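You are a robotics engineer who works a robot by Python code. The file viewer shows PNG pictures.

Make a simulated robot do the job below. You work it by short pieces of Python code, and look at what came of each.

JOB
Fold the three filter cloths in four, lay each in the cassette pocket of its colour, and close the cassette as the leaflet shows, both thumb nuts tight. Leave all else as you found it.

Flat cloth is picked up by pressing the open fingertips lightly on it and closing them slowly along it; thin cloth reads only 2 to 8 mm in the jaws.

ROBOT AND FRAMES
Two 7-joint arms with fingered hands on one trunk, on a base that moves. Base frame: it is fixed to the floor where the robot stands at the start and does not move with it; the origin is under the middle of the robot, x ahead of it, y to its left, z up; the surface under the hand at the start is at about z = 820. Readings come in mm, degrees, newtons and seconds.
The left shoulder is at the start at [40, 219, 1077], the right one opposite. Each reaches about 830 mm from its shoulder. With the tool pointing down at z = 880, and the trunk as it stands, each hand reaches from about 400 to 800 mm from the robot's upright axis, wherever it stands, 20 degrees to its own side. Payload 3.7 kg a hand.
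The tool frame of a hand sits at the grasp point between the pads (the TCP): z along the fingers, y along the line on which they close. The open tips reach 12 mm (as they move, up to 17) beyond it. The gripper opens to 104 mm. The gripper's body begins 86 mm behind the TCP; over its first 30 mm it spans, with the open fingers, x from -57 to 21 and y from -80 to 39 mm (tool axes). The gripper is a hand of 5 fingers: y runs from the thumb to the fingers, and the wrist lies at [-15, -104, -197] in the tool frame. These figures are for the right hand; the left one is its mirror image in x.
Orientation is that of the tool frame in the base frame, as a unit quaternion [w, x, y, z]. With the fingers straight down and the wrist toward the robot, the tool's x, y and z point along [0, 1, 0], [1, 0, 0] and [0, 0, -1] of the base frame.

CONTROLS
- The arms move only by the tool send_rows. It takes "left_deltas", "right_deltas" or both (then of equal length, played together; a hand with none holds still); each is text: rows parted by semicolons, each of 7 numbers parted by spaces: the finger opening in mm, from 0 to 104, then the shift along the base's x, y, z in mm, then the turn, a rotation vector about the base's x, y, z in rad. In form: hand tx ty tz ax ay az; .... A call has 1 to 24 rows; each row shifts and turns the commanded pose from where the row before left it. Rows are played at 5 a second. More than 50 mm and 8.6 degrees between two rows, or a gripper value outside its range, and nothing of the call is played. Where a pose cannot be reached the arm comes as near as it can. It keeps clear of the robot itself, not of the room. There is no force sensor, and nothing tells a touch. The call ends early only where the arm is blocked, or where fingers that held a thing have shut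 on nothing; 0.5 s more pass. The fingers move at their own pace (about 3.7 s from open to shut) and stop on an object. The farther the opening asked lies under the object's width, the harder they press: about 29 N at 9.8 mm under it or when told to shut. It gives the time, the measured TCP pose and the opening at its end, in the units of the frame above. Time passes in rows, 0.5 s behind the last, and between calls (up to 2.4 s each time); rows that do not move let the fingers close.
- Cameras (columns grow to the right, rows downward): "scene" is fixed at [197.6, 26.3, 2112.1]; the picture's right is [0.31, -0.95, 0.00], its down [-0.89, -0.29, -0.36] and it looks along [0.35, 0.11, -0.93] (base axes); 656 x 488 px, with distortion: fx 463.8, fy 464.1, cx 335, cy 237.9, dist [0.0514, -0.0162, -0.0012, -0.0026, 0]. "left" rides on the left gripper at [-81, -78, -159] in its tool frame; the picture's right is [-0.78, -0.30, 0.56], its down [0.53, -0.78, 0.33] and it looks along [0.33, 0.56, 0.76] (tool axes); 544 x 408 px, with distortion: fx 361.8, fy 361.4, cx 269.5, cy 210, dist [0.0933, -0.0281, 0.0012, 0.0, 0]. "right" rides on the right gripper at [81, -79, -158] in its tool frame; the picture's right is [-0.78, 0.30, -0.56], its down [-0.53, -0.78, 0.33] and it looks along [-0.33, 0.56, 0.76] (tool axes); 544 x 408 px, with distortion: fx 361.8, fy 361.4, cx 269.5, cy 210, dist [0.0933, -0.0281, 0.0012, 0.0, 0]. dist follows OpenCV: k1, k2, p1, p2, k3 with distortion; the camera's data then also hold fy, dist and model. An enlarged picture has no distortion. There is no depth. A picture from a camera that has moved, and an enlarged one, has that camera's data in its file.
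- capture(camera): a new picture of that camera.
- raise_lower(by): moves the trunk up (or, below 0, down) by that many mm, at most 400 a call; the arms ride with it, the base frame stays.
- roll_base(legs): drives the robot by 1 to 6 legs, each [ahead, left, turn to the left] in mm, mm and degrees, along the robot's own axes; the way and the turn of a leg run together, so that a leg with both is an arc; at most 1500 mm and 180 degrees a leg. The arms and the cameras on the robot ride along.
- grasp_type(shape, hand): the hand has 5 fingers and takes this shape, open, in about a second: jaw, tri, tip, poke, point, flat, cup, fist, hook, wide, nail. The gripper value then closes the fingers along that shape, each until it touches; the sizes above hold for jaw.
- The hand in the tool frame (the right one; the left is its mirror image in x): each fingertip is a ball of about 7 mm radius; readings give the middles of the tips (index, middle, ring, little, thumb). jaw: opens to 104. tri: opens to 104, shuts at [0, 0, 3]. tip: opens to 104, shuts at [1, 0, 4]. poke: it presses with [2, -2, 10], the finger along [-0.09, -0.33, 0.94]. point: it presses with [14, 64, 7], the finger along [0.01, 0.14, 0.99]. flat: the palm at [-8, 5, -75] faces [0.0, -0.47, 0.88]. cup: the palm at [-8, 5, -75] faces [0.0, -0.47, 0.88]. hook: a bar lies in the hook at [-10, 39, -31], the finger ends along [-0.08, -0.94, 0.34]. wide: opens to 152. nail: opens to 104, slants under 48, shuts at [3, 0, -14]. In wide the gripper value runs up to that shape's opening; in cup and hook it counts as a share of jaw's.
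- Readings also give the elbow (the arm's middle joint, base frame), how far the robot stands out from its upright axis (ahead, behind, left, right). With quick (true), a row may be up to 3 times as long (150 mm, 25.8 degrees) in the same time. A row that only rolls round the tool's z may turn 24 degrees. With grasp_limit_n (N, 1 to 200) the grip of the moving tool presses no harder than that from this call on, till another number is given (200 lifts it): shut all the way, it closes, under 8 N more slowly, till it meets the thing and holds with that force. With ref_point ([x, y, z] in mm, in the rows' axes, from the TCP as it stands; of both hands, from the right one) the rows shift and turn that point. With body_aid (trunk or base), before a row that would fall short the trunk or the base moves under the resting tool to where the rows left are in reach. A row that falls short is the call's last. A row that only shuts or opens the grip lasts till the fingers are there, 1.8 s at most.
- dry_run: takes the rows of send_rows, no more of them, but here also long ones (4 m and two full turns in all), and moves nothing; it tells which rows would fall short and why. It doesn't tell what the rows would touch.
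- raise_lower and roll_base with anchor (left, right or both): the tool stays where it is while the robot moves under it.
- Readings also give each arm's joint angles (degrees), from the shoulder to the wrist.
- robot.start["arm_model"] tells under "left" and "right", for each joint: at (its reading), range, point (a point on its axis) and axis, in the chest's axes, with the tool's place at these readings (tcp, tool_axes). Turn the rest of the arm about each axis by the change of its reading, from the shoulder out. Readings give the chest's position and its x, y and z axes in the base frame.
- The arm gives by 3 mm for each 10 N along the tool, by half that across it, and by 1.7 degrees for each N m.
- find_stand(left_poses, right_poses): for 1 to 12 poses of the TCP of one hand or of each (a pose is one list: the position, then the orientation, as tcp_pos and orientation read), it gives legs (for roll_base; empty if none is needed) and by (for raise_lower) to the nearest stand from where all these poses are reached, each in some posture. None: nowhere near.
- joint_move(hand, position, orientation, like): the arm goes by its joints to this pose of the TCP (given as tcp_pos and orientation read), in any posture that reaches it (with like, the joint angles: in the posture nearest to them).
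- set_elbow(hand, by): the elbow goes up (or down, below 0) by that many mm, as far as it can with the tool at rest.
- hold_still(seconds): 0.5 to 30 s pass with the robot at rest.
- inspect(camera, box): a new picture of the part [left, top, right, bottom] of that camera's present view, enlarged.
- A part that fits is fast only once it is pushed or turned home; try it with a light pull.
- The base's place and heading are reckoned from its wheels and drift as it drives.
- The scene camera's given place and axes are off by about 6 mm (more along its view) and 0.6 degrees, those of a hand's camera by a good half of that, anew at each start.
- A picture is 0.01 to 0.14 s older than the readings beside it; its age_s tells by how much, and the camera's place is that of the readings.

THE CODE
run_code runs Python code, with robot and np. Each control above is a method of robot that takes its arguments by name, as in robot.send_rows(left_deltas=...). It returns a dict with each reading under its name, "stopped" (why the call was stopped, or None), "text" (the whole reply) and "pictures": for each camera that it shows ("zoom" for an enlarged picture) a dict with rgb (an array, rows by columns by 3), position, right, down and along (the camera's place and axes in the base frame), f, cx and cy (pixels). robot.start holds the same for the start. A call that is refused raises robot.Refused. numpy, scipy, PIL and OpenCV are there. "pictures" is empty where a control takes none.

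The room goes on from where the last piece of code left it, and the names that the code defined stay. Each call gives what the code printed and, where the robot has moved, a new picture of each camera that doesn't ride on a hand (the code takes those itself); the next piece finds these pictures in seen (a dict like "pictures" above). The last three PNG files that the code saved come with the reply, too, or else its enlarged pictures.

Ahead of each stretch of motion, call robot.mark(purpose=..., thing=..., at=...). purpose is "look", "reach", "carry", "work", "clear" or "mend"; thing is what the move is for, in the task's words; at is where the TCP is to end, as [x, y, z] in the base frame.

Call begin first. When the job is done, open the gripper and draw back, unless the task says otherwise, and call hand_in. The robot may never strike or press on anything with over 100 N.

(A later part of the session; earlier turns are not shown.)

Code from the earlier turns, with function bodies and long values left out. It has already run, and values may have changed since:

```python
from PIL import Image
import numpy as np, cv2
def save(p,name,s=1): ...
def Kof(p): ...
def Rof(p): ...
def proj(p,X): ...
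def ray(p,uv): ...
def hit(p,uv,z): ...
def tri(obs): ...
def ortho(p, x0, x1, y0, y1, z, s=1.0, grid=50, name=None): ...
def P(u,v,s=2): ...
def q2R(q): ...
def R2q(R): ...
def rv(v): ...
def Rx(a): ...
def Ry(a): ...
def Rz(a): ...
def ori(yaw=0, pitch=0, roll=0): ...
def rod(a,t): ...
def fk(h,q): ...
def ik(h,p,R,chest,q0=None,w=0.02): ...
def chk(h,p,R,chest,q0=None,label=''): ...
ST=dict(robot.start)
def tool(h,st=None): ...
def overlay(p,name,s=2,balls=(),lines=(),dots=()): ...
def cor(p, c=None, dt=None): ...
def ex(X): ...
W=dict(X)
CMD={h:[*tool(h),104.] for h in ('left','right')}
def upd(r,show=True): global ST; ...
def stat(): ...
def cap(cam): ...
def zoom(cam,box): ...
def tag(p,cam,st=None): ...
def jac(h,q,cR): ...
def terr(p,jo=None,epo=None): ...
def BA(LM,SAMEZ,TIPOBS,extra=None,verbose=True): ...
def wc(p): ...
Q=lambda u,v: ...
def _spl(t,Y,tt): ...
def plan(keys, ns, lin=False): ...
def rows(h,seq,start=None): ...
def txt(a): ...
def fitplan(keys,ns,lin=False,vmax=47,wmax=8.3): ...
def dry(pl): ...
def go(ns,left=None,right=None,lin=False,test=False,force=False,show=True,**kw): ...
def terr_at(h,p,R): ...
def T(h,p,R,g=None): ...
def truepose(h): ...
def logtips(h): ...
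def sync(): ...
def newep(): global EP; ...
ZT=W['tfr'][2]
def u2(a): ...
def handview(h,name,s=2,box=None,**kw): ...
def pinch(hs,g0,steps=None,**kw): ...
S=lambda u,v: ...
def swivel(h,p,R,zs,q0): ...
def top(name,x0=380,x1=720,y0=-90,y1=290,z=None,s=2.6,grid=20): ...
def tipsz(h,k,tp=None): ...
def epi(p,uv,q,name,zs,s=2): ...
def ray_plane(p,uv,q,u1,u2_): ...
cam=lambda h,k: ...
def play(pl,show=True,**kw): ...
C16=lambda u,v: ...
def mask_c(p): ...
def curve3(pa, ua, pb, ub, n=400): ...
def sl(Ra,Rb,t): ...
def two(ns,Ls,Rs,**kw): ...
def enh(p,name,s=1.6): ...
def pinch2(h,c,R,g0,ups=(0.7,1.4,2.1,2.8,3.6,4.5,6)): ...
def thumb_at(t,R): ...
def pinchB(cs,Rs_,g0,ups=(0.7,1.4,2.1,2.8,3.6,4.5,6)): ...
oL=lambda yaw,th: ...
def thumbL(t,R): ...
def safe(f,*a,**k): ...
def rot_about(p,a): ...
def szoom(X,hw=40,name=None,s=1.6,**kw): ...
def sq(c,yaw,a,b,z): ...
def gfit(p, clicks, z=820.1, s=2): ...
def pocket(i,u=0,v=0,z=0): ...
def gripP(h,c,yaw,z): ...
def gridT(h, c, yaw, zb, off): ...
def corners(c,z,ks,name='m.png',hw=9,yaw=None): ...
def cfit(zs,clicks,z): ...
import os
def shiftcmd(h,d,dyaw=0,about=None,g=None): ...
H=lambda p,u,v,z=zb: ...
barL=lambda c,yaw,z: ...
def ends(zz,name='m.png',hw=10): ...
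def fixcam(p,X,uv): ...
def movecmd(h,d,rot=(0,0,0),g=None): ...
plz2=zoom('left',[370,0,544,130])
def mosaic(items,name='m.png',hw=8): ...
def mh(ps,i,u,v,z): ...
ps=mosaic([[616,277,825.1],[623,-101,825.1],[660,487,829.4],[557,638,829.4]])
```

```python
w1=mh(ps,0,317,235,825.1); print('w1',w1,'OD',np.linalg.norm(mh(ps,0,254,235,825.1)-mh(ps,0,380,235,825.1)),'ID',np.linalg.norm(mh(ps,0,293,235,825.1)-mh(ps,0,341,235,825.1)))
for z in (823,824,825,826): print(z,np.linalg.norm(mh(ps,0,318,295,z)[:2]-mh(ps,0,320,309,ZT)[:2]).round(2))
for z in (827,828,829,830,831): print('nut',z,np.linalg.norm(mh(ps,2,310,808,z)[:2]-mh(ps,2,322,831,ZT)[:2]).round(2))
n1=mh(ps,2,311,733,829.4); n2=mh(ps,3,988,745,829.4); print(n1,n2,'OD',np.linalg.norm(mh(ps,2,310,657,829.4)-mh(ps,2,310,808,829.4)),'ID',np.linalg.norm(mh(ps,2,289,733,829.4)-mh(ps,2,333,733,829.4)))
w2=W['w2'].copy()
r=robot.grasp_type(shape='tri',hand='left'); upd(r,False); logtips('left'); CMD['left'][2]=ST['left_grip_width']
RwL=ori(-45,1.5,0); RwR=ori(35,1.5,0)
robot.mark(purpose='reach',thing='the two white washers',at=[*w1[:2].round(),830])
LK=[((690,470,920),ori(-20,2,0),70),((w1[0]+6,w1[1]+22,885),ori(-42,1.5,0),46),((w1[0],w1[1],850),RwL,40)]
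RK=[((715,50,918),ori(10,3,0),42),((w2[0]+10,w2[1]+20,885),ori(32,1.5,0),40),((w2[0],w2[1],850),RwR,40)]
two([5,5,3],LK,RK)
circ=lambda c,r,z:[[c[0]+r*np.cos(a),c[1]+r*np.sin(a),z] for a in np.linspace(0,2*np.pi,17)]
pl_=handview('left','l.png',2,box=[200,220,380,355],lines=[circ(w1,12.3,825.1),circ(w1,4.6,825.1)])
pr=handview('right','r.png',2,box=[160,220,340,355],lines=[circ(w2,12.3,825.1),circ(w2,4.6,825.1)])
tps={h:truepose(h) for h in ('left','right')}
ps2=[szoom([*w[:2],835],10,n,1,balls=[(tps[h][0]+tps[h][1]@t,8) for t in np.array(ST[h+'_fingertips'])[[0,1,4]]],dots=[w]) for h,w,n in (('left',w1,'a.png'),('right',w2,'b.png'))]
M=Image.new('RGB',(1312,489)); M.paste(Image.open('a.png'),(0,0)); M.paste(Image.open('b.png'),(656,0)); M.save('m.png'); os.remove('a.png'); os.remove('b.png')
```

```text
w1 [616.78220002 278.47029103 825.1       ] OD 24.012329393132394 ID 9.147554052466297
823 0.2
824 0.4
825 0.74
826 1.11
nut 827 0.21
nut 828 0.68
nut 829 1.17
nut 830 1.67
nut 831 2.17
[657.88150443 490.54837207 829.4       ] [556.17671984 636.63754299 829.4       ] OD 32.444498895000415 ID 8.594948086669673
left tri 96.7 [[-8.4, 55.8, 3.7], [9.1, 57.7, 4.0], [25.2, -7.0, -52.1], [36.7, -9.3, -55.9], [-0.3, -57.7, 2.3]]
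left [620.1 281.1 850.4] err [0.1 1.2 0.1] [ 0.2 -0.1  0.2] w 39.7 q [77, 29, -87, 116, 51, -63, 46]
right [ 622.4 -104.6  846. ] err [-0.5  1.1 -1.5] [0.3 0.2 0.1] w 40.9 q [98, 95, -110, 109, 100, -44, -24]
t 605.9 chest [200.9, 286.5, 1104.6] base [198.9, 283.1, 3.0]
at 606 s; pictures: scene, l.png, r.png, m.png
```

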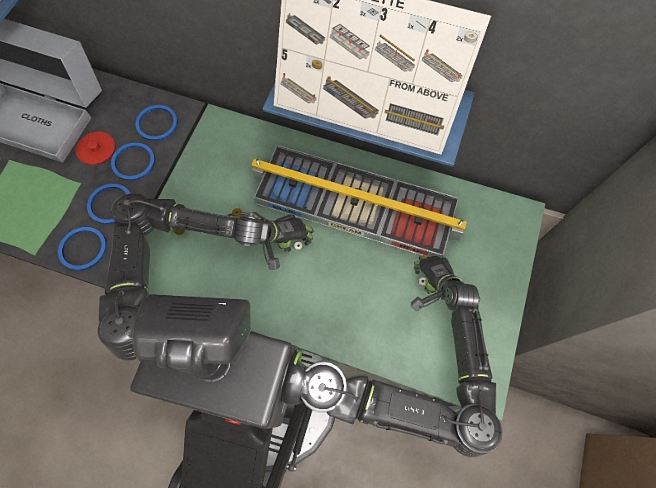

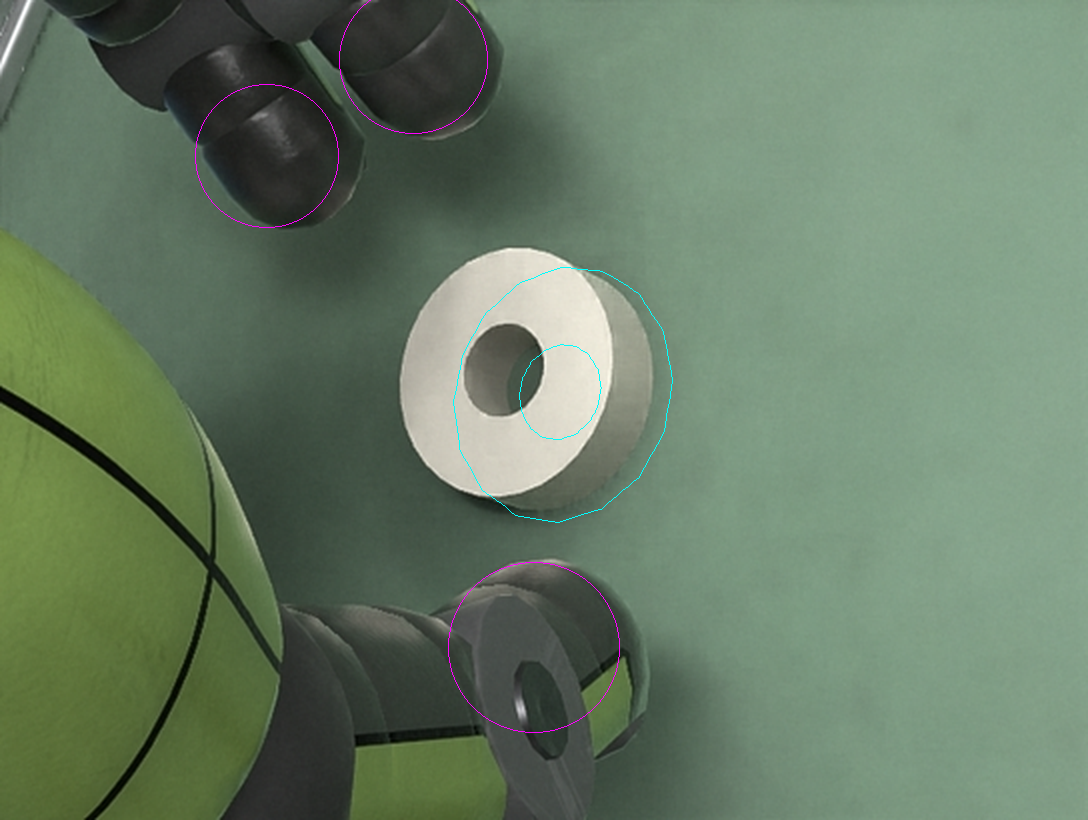

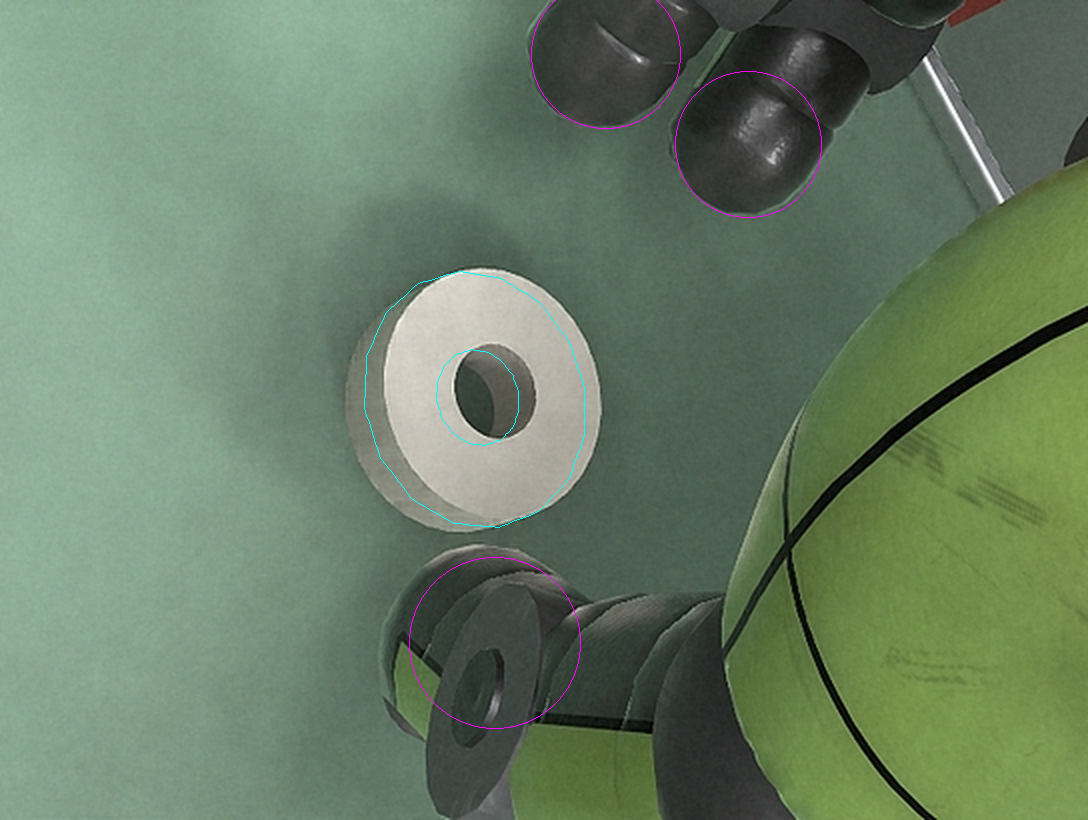

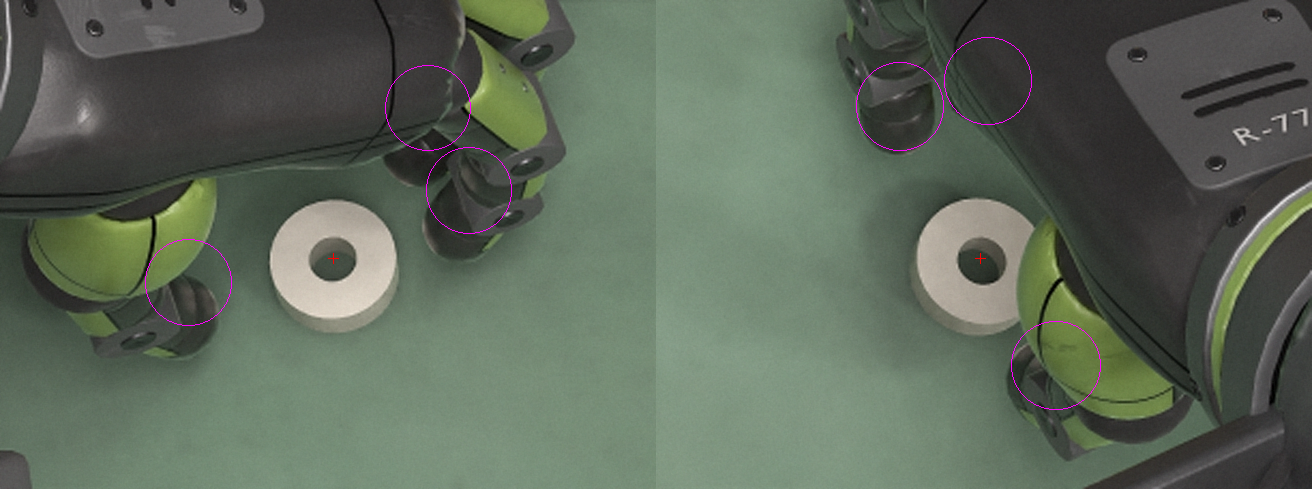

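```python
w1=mh(ps,0,317,235,823.4); w2=hit(wc(ps2[1]),(981-656,260),823.4); print(w1,w2)
eL=hit(wc(pl_),P(505,370),823.4)-w1; eR=hit(wc(pr),P(494,392),823.4)-w2; print(eL,eR)
print([ (truepose(h)[0]).round(1) for h in ('left','right')])
cwL=np.r_[(w1+eL)[:2],828.5]; cwR=np.r_[(w2+eR)[:2],828.5]
two([3,2],[(cwL+[0,0,7],RwL,36),(cwL,RwL,34)],[(cwR+[0,0,7],RwR,36),(cwR,RwR,34)])
pl_=handview('left','l.png',2,box=[200,200,380,335]); pr=handview('right','r.png',2,box=[160,200,340,335])
```

```text
[617.34162802 278.80379966 823.4       ] [ 623.76214162 -101.47964745  823.4       ]
[ 7.50778216e+00 -4.29318921e-01 -1.13686838e-13] [ 2.53636072e+00 -2.61629573e-01 -1.13686838e-13]
[array([616.9, 279.7, 850. ]), array([ 623.2, -100.9,  849.5])]
left [628.4 280.8 833.8] err [0.4 0.8 5.1] [0.2 0.  0.3] w 35.0 q [76, 28, -89, 113, 50, -60, 44]
right [ 625.1 -105.   828. ] err [-0.6  1.3  1.9] [0.2 0.1 0. ] w 34.7 q [96, 93, -112, 107, 101, -40, -26]
t 607.3 chest [199.8, 286.7, 1106.2] base [198.9, 283.1, 3.0]
at 607 s; pictures: scene, l.png, r.png
```

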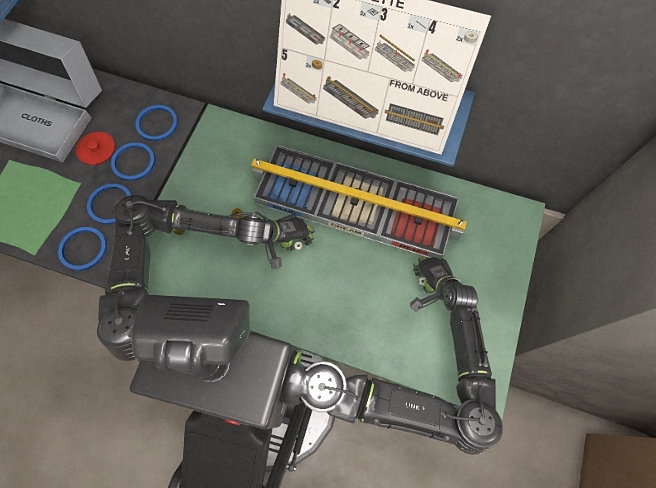

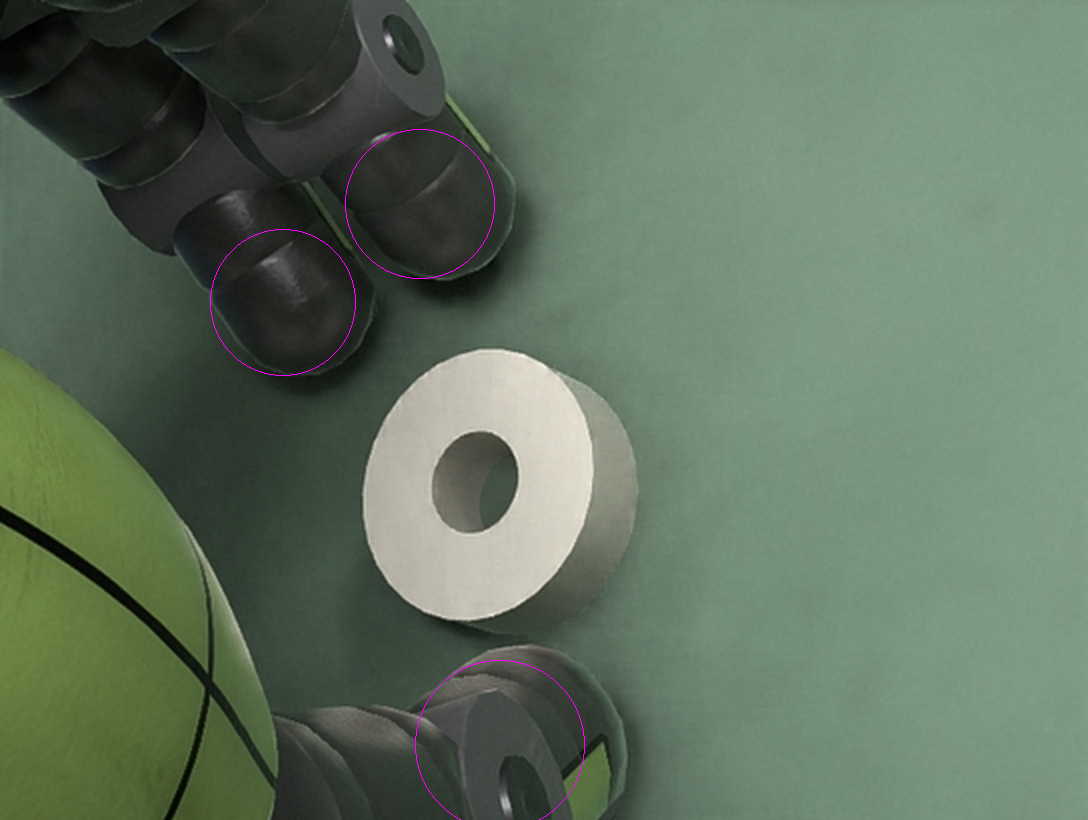

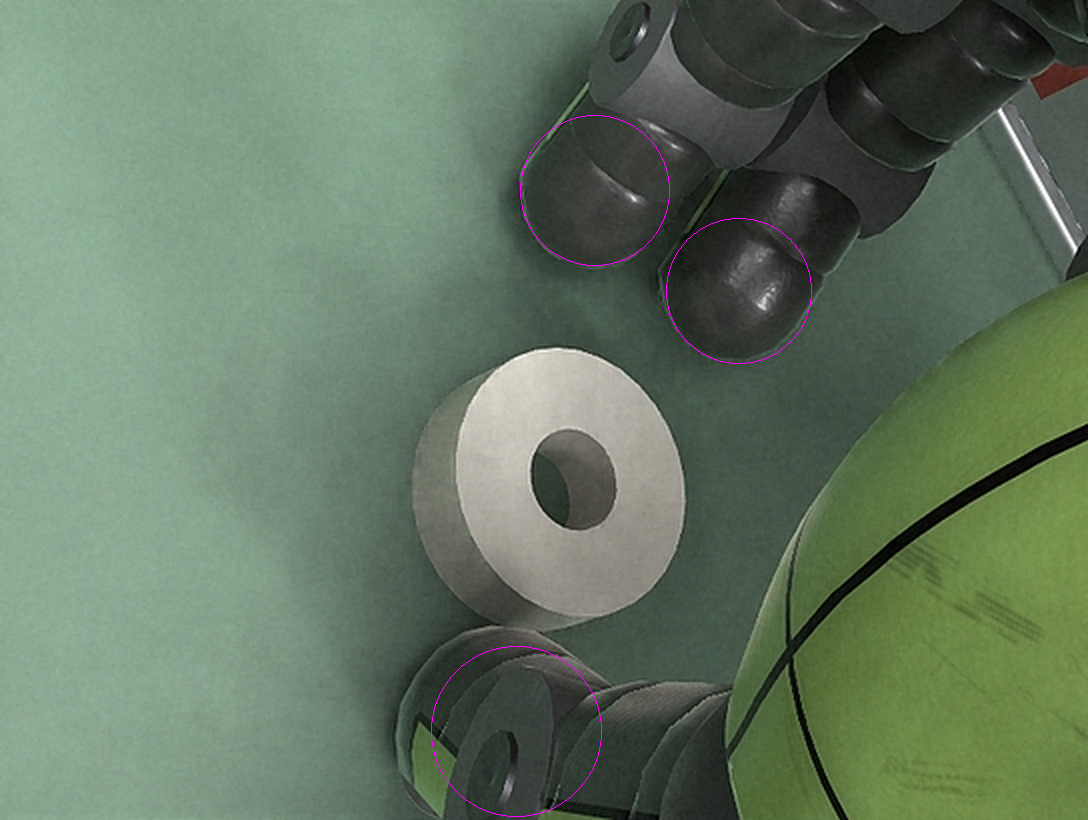

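```python
cwL[2]=833.0; cwR[2]=831.3
gs=(33,29,25,21,17,13,12,12)
play({'left':[T('left',cwL,RwL,float(g)) for g in gs],'right':[T('right',cwR,RwR,float(g)) for g in gs]},grasp_limit_n=6); logtips('left'); logtips('right')
robot.mark(purpose='carry',thing='white washers',at=[807,468,915])
safe(two,[3],[(cwL+[0,0,20],RwL,12)],[(cwR+[0,0,20],RwR,12)]); logtips('left'); logtips('right')
pl_=handview('left','l.png',2,box=[200,200,380,335]); pr=handview('right','r.png',2,box=[160,200,340,335])
```

```text
left [628.1 281.1 834. ] err [0.1 1.1 0.8] [ 0.2 -0.1  0.3] w 19.2 q [76, 28, -89, 114, 50, -60, 45]
right [ 625.3 -104.8  828.5] err [-0.5  1.5 -0.3] [0.3 0.2 0. ] w 18.3 q [96, 93, -111, 108, 101, -40, -26]
t 610.3 chest [200.8, 286.4, 1105.9] base [198.9, 283.1, 3.0]
left tri 19.2 [[-8.4, 16.3, 3.6], [7.9, 13.7, 3.1], [24.5, -6.3, -65.3], [36.5, -6.7, -69.5], [-0.6, -15.2, 2.3]]
right tri 18.3 [[8.9, 16.0, 3.5], [-8.9, 16.6, 3.0], [-25.4, -5.3, -63.1], [-36.5, -5.8, -69.5], [0.1, -14.1, 2.8]]
STOPPED: stopped in row 3 (left hand): the held thing left the tool; the commanded pose is now the measured one
MSG ['stopped in row 3 (left hand): the held thing left the tool; the commanded pose is now the measured one']
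left [628.2 280.8 854.1] err [0. 0. 0.] [0. 0. 0.] w 13.6 q [78, 28, -87, 115, 53, -62, 44]
right [ 625.6 -105.7  847.5] err [0. 0. 0.] [0. 0. 0.] w 12.1 q [98, 94, -109, 108, 101, -44, -24]
t 611.5 chest [201.0, 286.2, 1105.9] base [198.9, 283.1, 3.0]
EXC stopped or short, off 1.4
left tri 13.6 [[-8.1, 12.9, 2.9], [9.0, 13.3, 4.3], [25.6, -6.7, -55.6], [36.7, -7.3, -62.2], [0.5, -13.6, 2.9]]
right tri 12.1 [[8.3, 12.6, 5.0], [-9.2, 13.0, 3.9], [-25.0, -7.5, -55.9], [-37.0, -8.7, -61.6], [-0.1, -12.2, 2.1]]
at 611 s; pictures: scene, l.png, r.png
```

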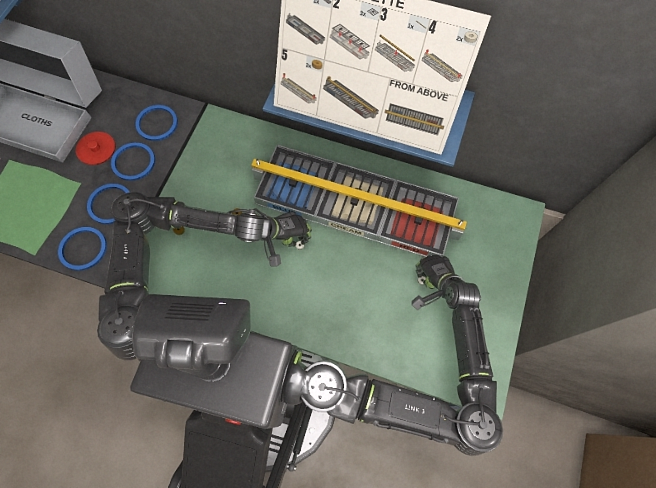

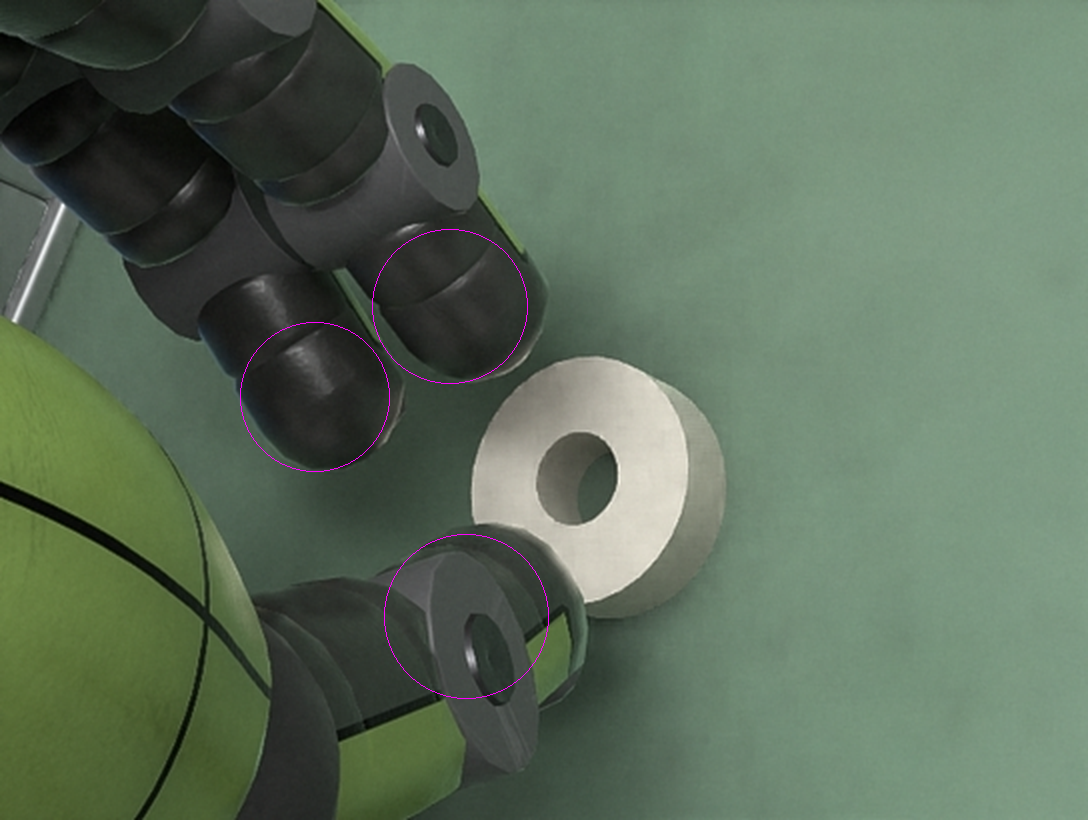

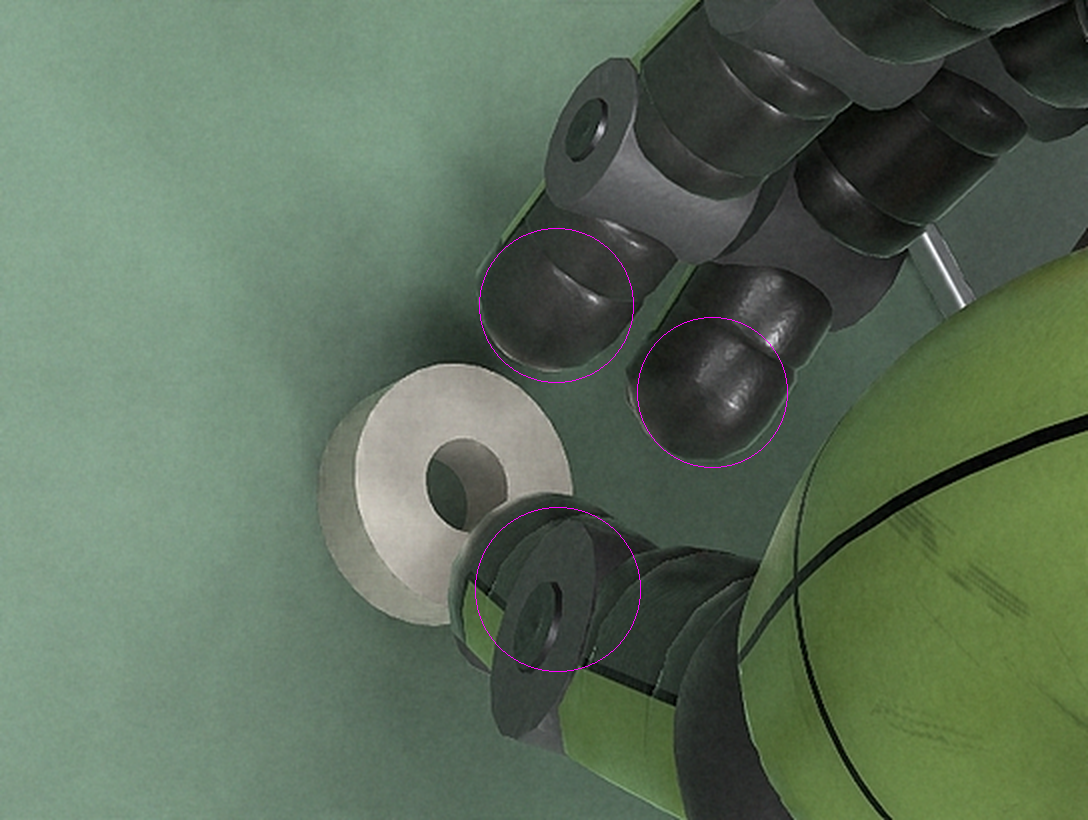

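```python
robot.mark(purpose='mend',thing='white washers: grip slipped',at=[*cwL[:2].round(),835])
for h in ('left','right'):
    r=robot.grasp_type(shape='nail',hand=h); upd(r,False); logtips(h); CMD[h][2]=ST[h+'_grip_width']
n=12
play({h:[(CMD[h][0].copy(),CMD[h][1],34.) for i in range(n)] for h in ('left','right')}); logtips('left'); logtips('right')
pl_=handview('left','l.png',2,box=[200,180,400,330]); pr=handview('right','r.png',2,box=[140,180,340,330])
tps={h:truepose(h) for h in ('left','right')}
ps2=[szoom([*w[:2],835],10,n,1,balls=[(tps[h][0]+tps[h][1]@t,8) for t in np.array(ST[h+'_fingertips'])[[0,4]]],dots=[w]) for h,w,n in (('left',w1,'a.png'),('right',w2,'b.png'))]
M=Image.new('RGB',(1312,489)); M.paste(Image.open('a.png'),(0,0)); M.paste(Image.open('b.png'),(656,0)); M.save('m.png'); os.remove('a.png'); os.remove('b.png')
```

```text
left nail 99.8 [[-1.0, 55.4, 3.3], [9.0, -5.0, -46.0], [25.6, -6.7, -55.6], [36.7, -7.3, -62.2], [0.3, -58.4, 2.5]]
right nail 97.7 [[-0.3, 57.0, 2.8], [-9.7, -4.0, -46.3], [-24.6, -7.4, -55.5], [-36.9, -8.8, -60.7], [-0.1, -57.8, 1.7]]
left [628.2 280.7 853.9] err [ 0.  -0.1 -0.2] [0. 0. 0.] w 34.7 q [78, 28, -87, 115, 53, -62, 44]
right [ 625.6 -105.7  847.4] err [ 0.   0.  -0.1] [0. 0. 0.] w 34.4 q [98, 94, -109, 108, 101, -44, -24]
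t 617.2 chest [201.0, 286.3, 1105.9] base [198.9, 283.1, 3.0]
left nail 34.7 [[-2.6, 23.8, -14.5], [9.0, -3.2, -47.7], [24.7, -6.1, -55.2], [36.7, -7.3, -62.2], [-1.9, -25.0, -15.6]]
right nail 34.4 [[2.4, 24.0, -13.8], [-8.6, -4.6, -46.3], [-24.6, -7.4, -55.5], [-36.1, -7.5, -61.0], [0.9, -24.7, -15.5]]
at 617 s; pictures: scene, l.png, r.png, m.png
```

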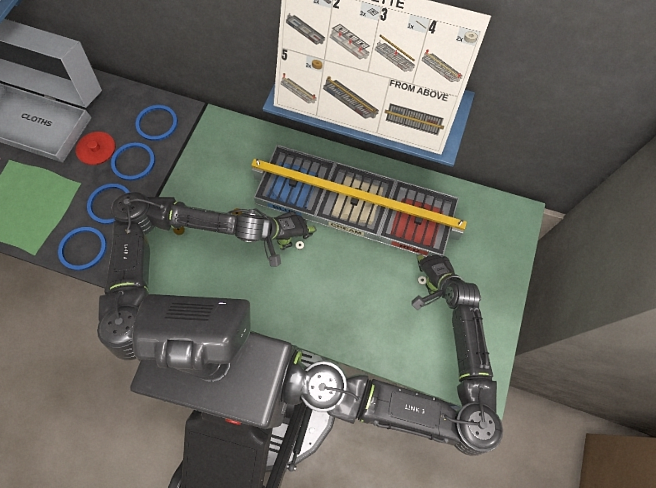

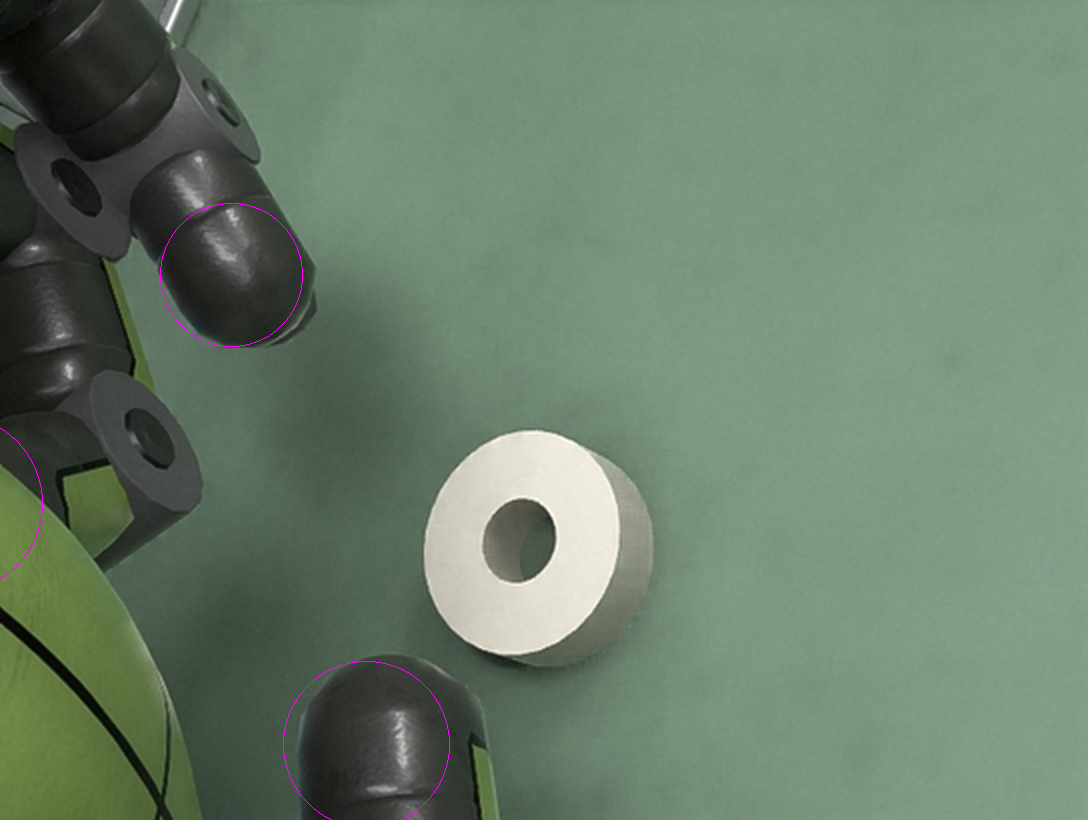

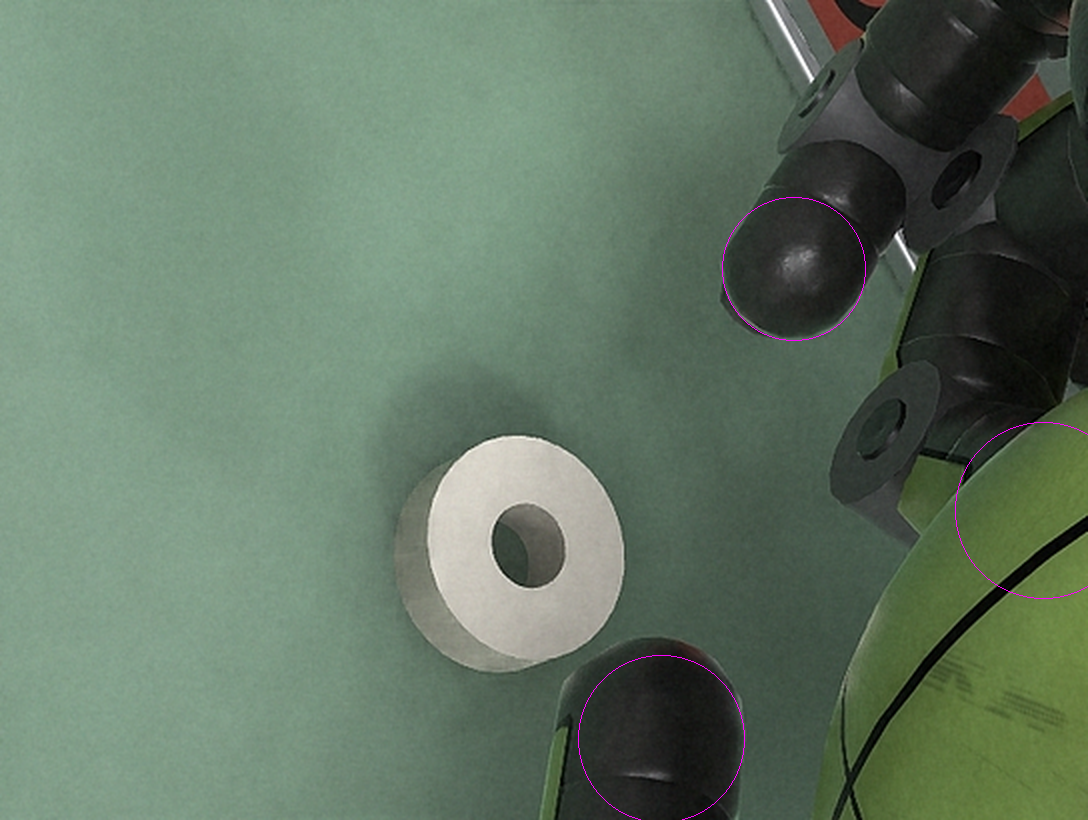

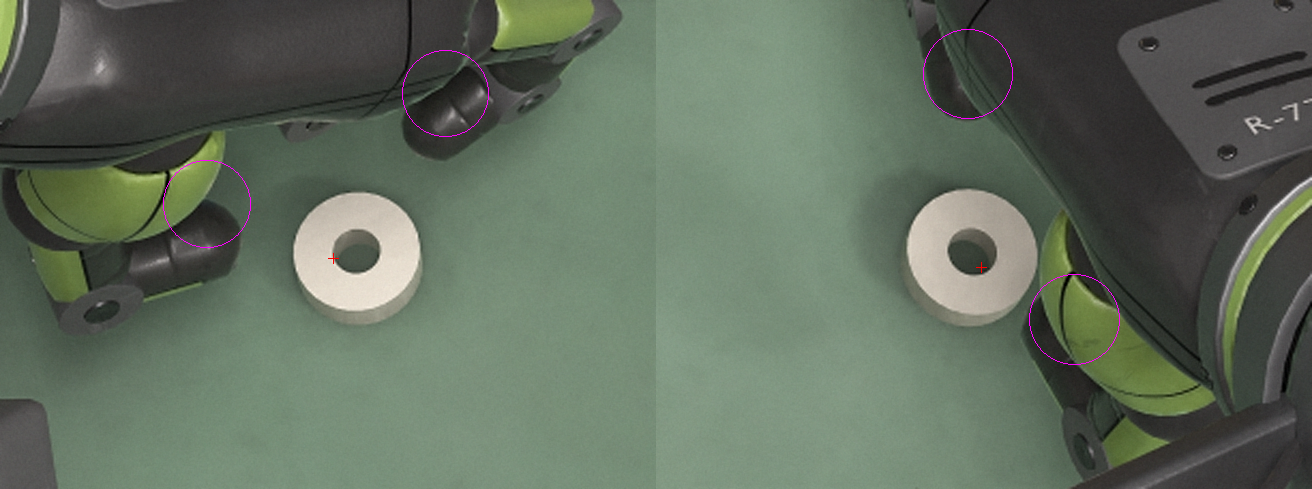

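```python
import inspect as _ins
stat()
print(CMD)
print({k:v for k,v in ST.items() if k not in('text','pictures','arm_model')})
```

```text
left [628.2 280.7 853.9] err [ 0.  -0.1 -0.2] [0. 0. 0.] w 34.7 q [78, 28, -87, 115, 53, -62, 44]
right [ 625.6 -105.7  847.4] err [ 0.   0.  -0.1] [0. 0. 0.] w 34.4 q [98, 94, -109, 108, 101, -44, -24]
t 617.2 chest [201.0, 286.3, 1105.9] base [198.9, 283.1, 3.0]
{'left': [array([628.2, 280.8, 854.1]), array([[ 0.70034539,  0.71342489,  0.02326512],
       [ 0.71377688, -0.70023139, -0.01409146],
       [ 0.00623776,  0.02647499, -0.99963001]]), 34.0], 'right': [array([ 625.6, -105.7,  847.5]), array([[-0.56733345,  0.82341489,  0.01098529],
       [ 0.82347892,  0.5672134 ,  0.01230593],
       [ 0.00390188,  0.01602773, -0.99986393]]), 34.0]}
{'stopped': None, 'clock': 617.2, 'left_tcp_pos': [628.2, 280.7, 853.9], 'left_orientation': [0.011, 0.922, 0.387, 0.008], 'left_grip_width': 34.7, 'left_shape': 'nail', 'left_fingertips': [[-2.6, 23.8, -14.5], [9.0, -3.2, -47.7], [24.7, -6.1, -55.2], [36.7, -7.3, -62.2], [-1.9, -25.0, -15.6]], 'left_joint angles': [77.6, 28.4, -87.4, 114.6, 52.6, -62.2, 44.4], 'left_elbow': [502.0, 657.1, 1045.0], 'right_tcp_pos': [625.6, -105.7, 847.4], 'right_orientation': [0.002, 0.465, 0.885, 0.008], 'right_grip_width': 34.4, 'right_shape': 'nail', 'right_fingertips': [[2.4, 24.0, -13.8], [-8.6, -4.6, -46.3], [-24.6, -7.4, -55.5], [-36.1, -7.5, -61.0], [0.9, -24.7, -15.5]], 'right_joint angles': [97.6, 94.3, -108.8, 108.4, 101.0, -43.8, -24.5], 'right_elbow': [265.0, -246.2, 1099.1], 'trunk travel left (down, up)': [-344.0, 128.0], 'robot x, y, heading': [198.9, 283.1, 3.0], 'stands out': [480.0, 380.0, 410.0, 600.0], 'chest position': [201.0, 286.3, 1105.9], 'chest axes': [[0.9985, 0.054, -0.0011], [-0.054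, 0.9985, 0.0017], [0.0012, -0.0016, 1.0]], "right joints allow a turn about the tool's z of": [170.0, -160.0], "left joints allow a turn about the tool's z of": [200.0, -140.0], 'stopped in row 2 (left hand)': 'the held thing left the tool; the commanded pose is now the measured one', 'right hand out of reach, approached as far as the arm can': 'row 1', 'stopped in row 3 (left hand)': 'the held thing left the tool; the commanded pose is now the measured one', 'stopped in row 5 (left hand)': 'the held thing left the tool; the commanded pose is now the measured one'}
at 617 s; pictures: none, as the robot has not moved
```

```python
import dis
pL=cap('left'); pR=cap('right')
save(pL,'a.png',2); save(pR,'b.png',2)
pS=cap('scene'); save(pS,'c.png',1.6)
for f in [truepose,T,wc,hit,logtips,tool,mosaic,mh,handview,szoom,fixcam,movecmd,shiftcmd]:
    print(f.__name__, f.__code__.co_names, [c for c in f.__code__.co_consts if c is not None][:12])
print(truepose('left')[0],truepose('right')[0])
```

```text
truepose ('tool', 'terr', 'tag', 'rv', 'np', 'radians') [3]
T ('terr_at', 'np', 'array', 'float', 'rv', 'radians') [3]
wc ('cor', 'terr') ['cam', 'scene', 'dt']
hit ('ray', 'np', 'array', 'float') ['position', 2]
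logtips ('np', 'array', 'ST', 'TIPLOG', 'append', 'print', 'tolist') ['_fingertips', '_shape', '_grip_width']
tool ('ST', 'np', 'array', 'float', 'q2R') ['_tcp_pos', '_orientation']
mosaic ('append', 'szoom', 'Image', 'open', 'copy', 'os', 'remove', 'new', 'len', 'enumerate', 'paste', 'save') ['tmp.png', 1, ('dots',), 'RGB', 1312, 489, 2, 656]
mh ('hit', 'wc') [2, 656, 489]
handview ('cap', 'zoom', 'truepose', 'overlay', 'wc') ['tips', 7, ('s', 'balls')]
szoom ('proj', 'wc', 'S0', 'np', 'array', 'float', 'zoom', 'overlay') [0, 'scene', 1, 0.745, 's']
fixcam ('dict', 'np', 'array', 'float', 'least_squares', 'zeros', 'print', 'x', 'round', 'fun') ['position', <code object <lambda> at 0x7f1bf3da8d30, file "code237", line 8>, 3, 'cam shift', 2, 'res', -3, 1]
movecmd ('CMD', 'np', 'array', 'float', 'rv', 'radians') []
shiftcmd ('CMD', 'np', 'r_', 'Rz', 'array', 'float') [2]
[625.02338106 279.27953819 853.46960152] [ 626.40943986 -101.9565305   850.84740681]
at 617 s; pictures: a.png, b.png, c.png
```

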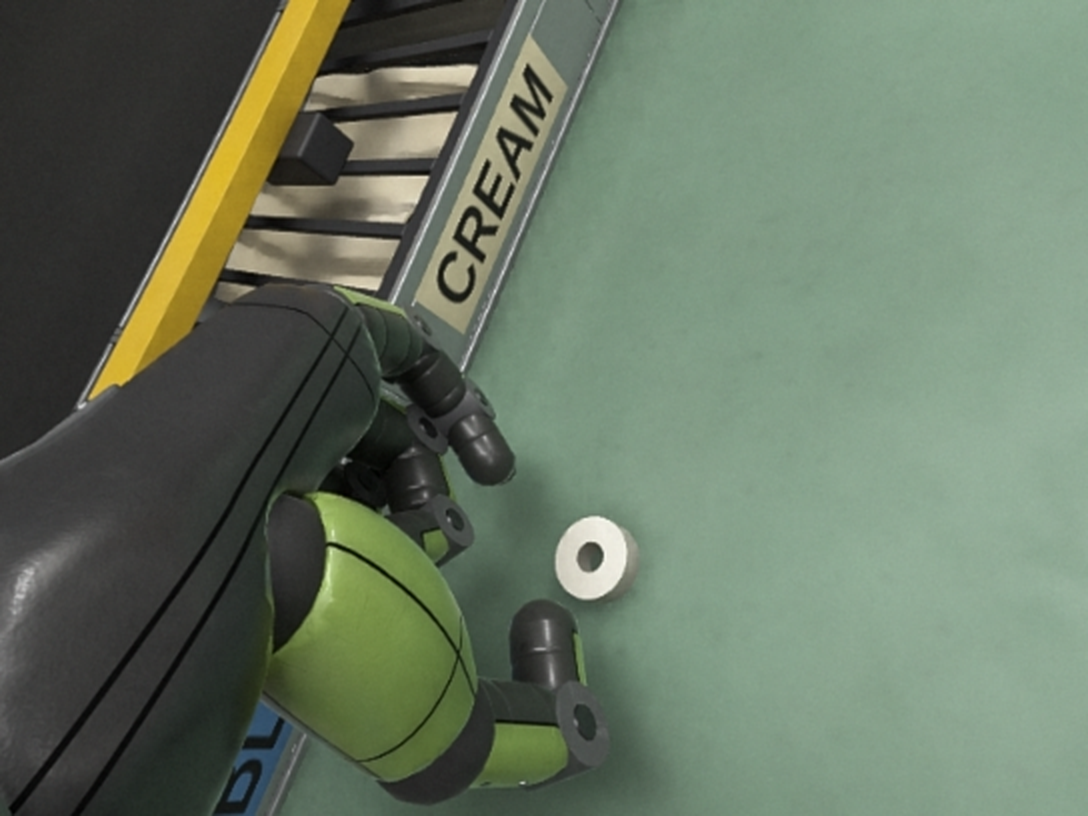

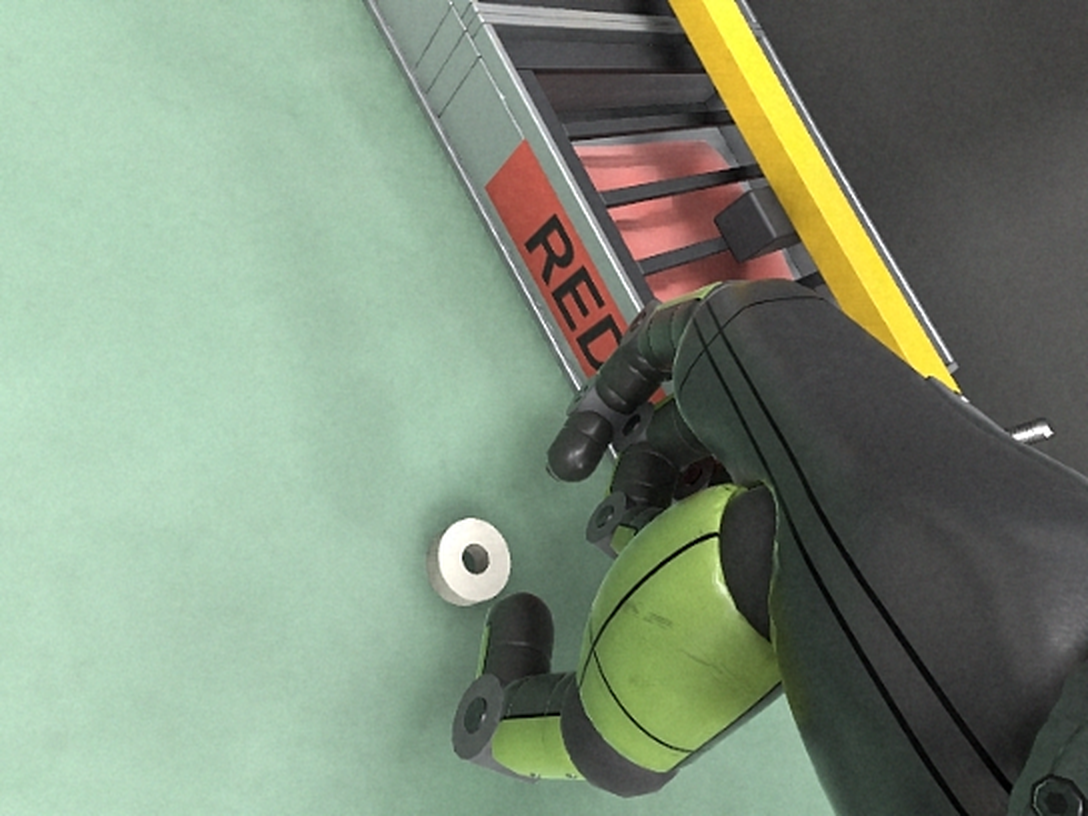

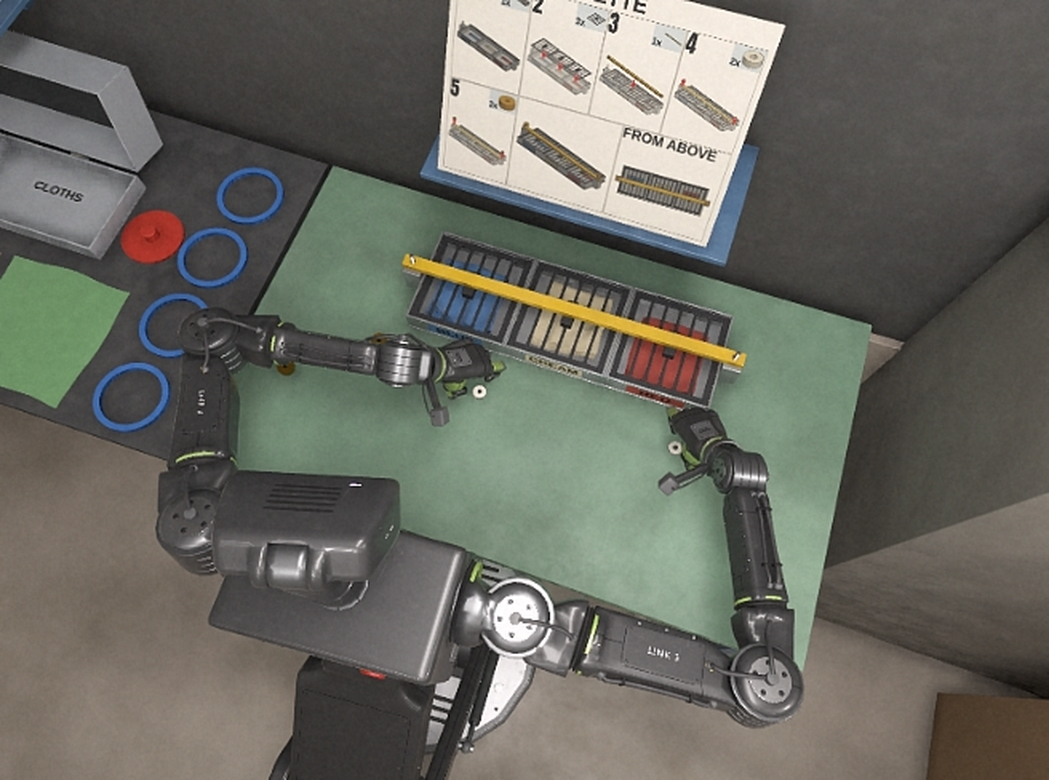

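```python
zl=zoom('left',[215,200,351,340]); zr=zoom('right',[190,200,326,340])
print(zl['rgb'].shape, zl['f'],zl['cx'],zl['cy'])
import cv2
def washer_fit(p,thr=None,seed=None):
    im=p['rgb'].astype(float); g=im.min(2)
    m=(g>(thr or 190)).astype(np.uint8)
    n,lab,st,ce=cv2.connectedComponentsWithStats(m)
    i=1+np.argmax(st[1:,4]); mm=(lab==i).astype(np.uint8)
    cs,hi=cv2.findContours(mm,cv2.RETR_CCOMP,cv2.CHAIN_APPROX_NONE)
    cs=sorted(cs,key=len,reverse=True)
    return [c[:,0,:].astype(float) for c in cs[:2]]
def circfit(pts):
    A=np.c_[2*pts[:,:2],np.ones(len(pts))]; b=(pts[:,:2]**2).sum(1); s=np.linalg.lstsq(A,b,rcond=None)[0]
    return s[:2],np.sqrt(s[2]+s[0]**2+s[1]**2)
for h,p,thr in(('left',zl,185),('right',zr,205)):
    pc=wc(p); cs=washer_fit(p,thr)
    tp,tR=truepose(h)[:2]
    for z in (823.4,826.4):
        for c in cs:
            X=np.array([hit(pc,uv,z) for uv in c[::3]]); cc,r=circfit(X)
            print(h,z,len(c),cc.round(1),round(r,2),'tool',(tR.T@(np.r_[cc,z]-tp)).round(1))
    tips=np.array(ST[h+'_fingertips'])
    overlay(pc,'a.png' if h=='left' else 'b.png',s=2,balls=[(tp+tR@t,7) for t in tips[[0,4]]])
```

```text
(410, 544, 3) 1069.6 232.5 29.5
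left 823.4 383 [627.1 274.2] 11.88 tool [-2.2  4.3 30.2]
left 823.4 124 [627.6 274.6] 4.82 tool [-1.6  4.4 30.2]
left 826.4 383 [625.2 274.3] 11.69 tool [-3.6  3.  27.1]
left 826.4 124 [625.7 274.7] 4.74 tool [-2.9  3.  27.1]
right 823.4 462 [628.1 -96.5] 9.19 tool [ 3.5  3.9 27.6]
right 823.4 18 [624.3 -97.8] 0.57 tool [ 4.6 -0.1 27.5]
right 826.4 462 [626.3 -96.3] 9.05 tool [ 4.7  2.6 24.5]
right 826.4 18 [622.5 -97.6] 0.56 tool [ 5.8 -1.3 24.4]
at 617 s; pictures: a.png, b.png
```

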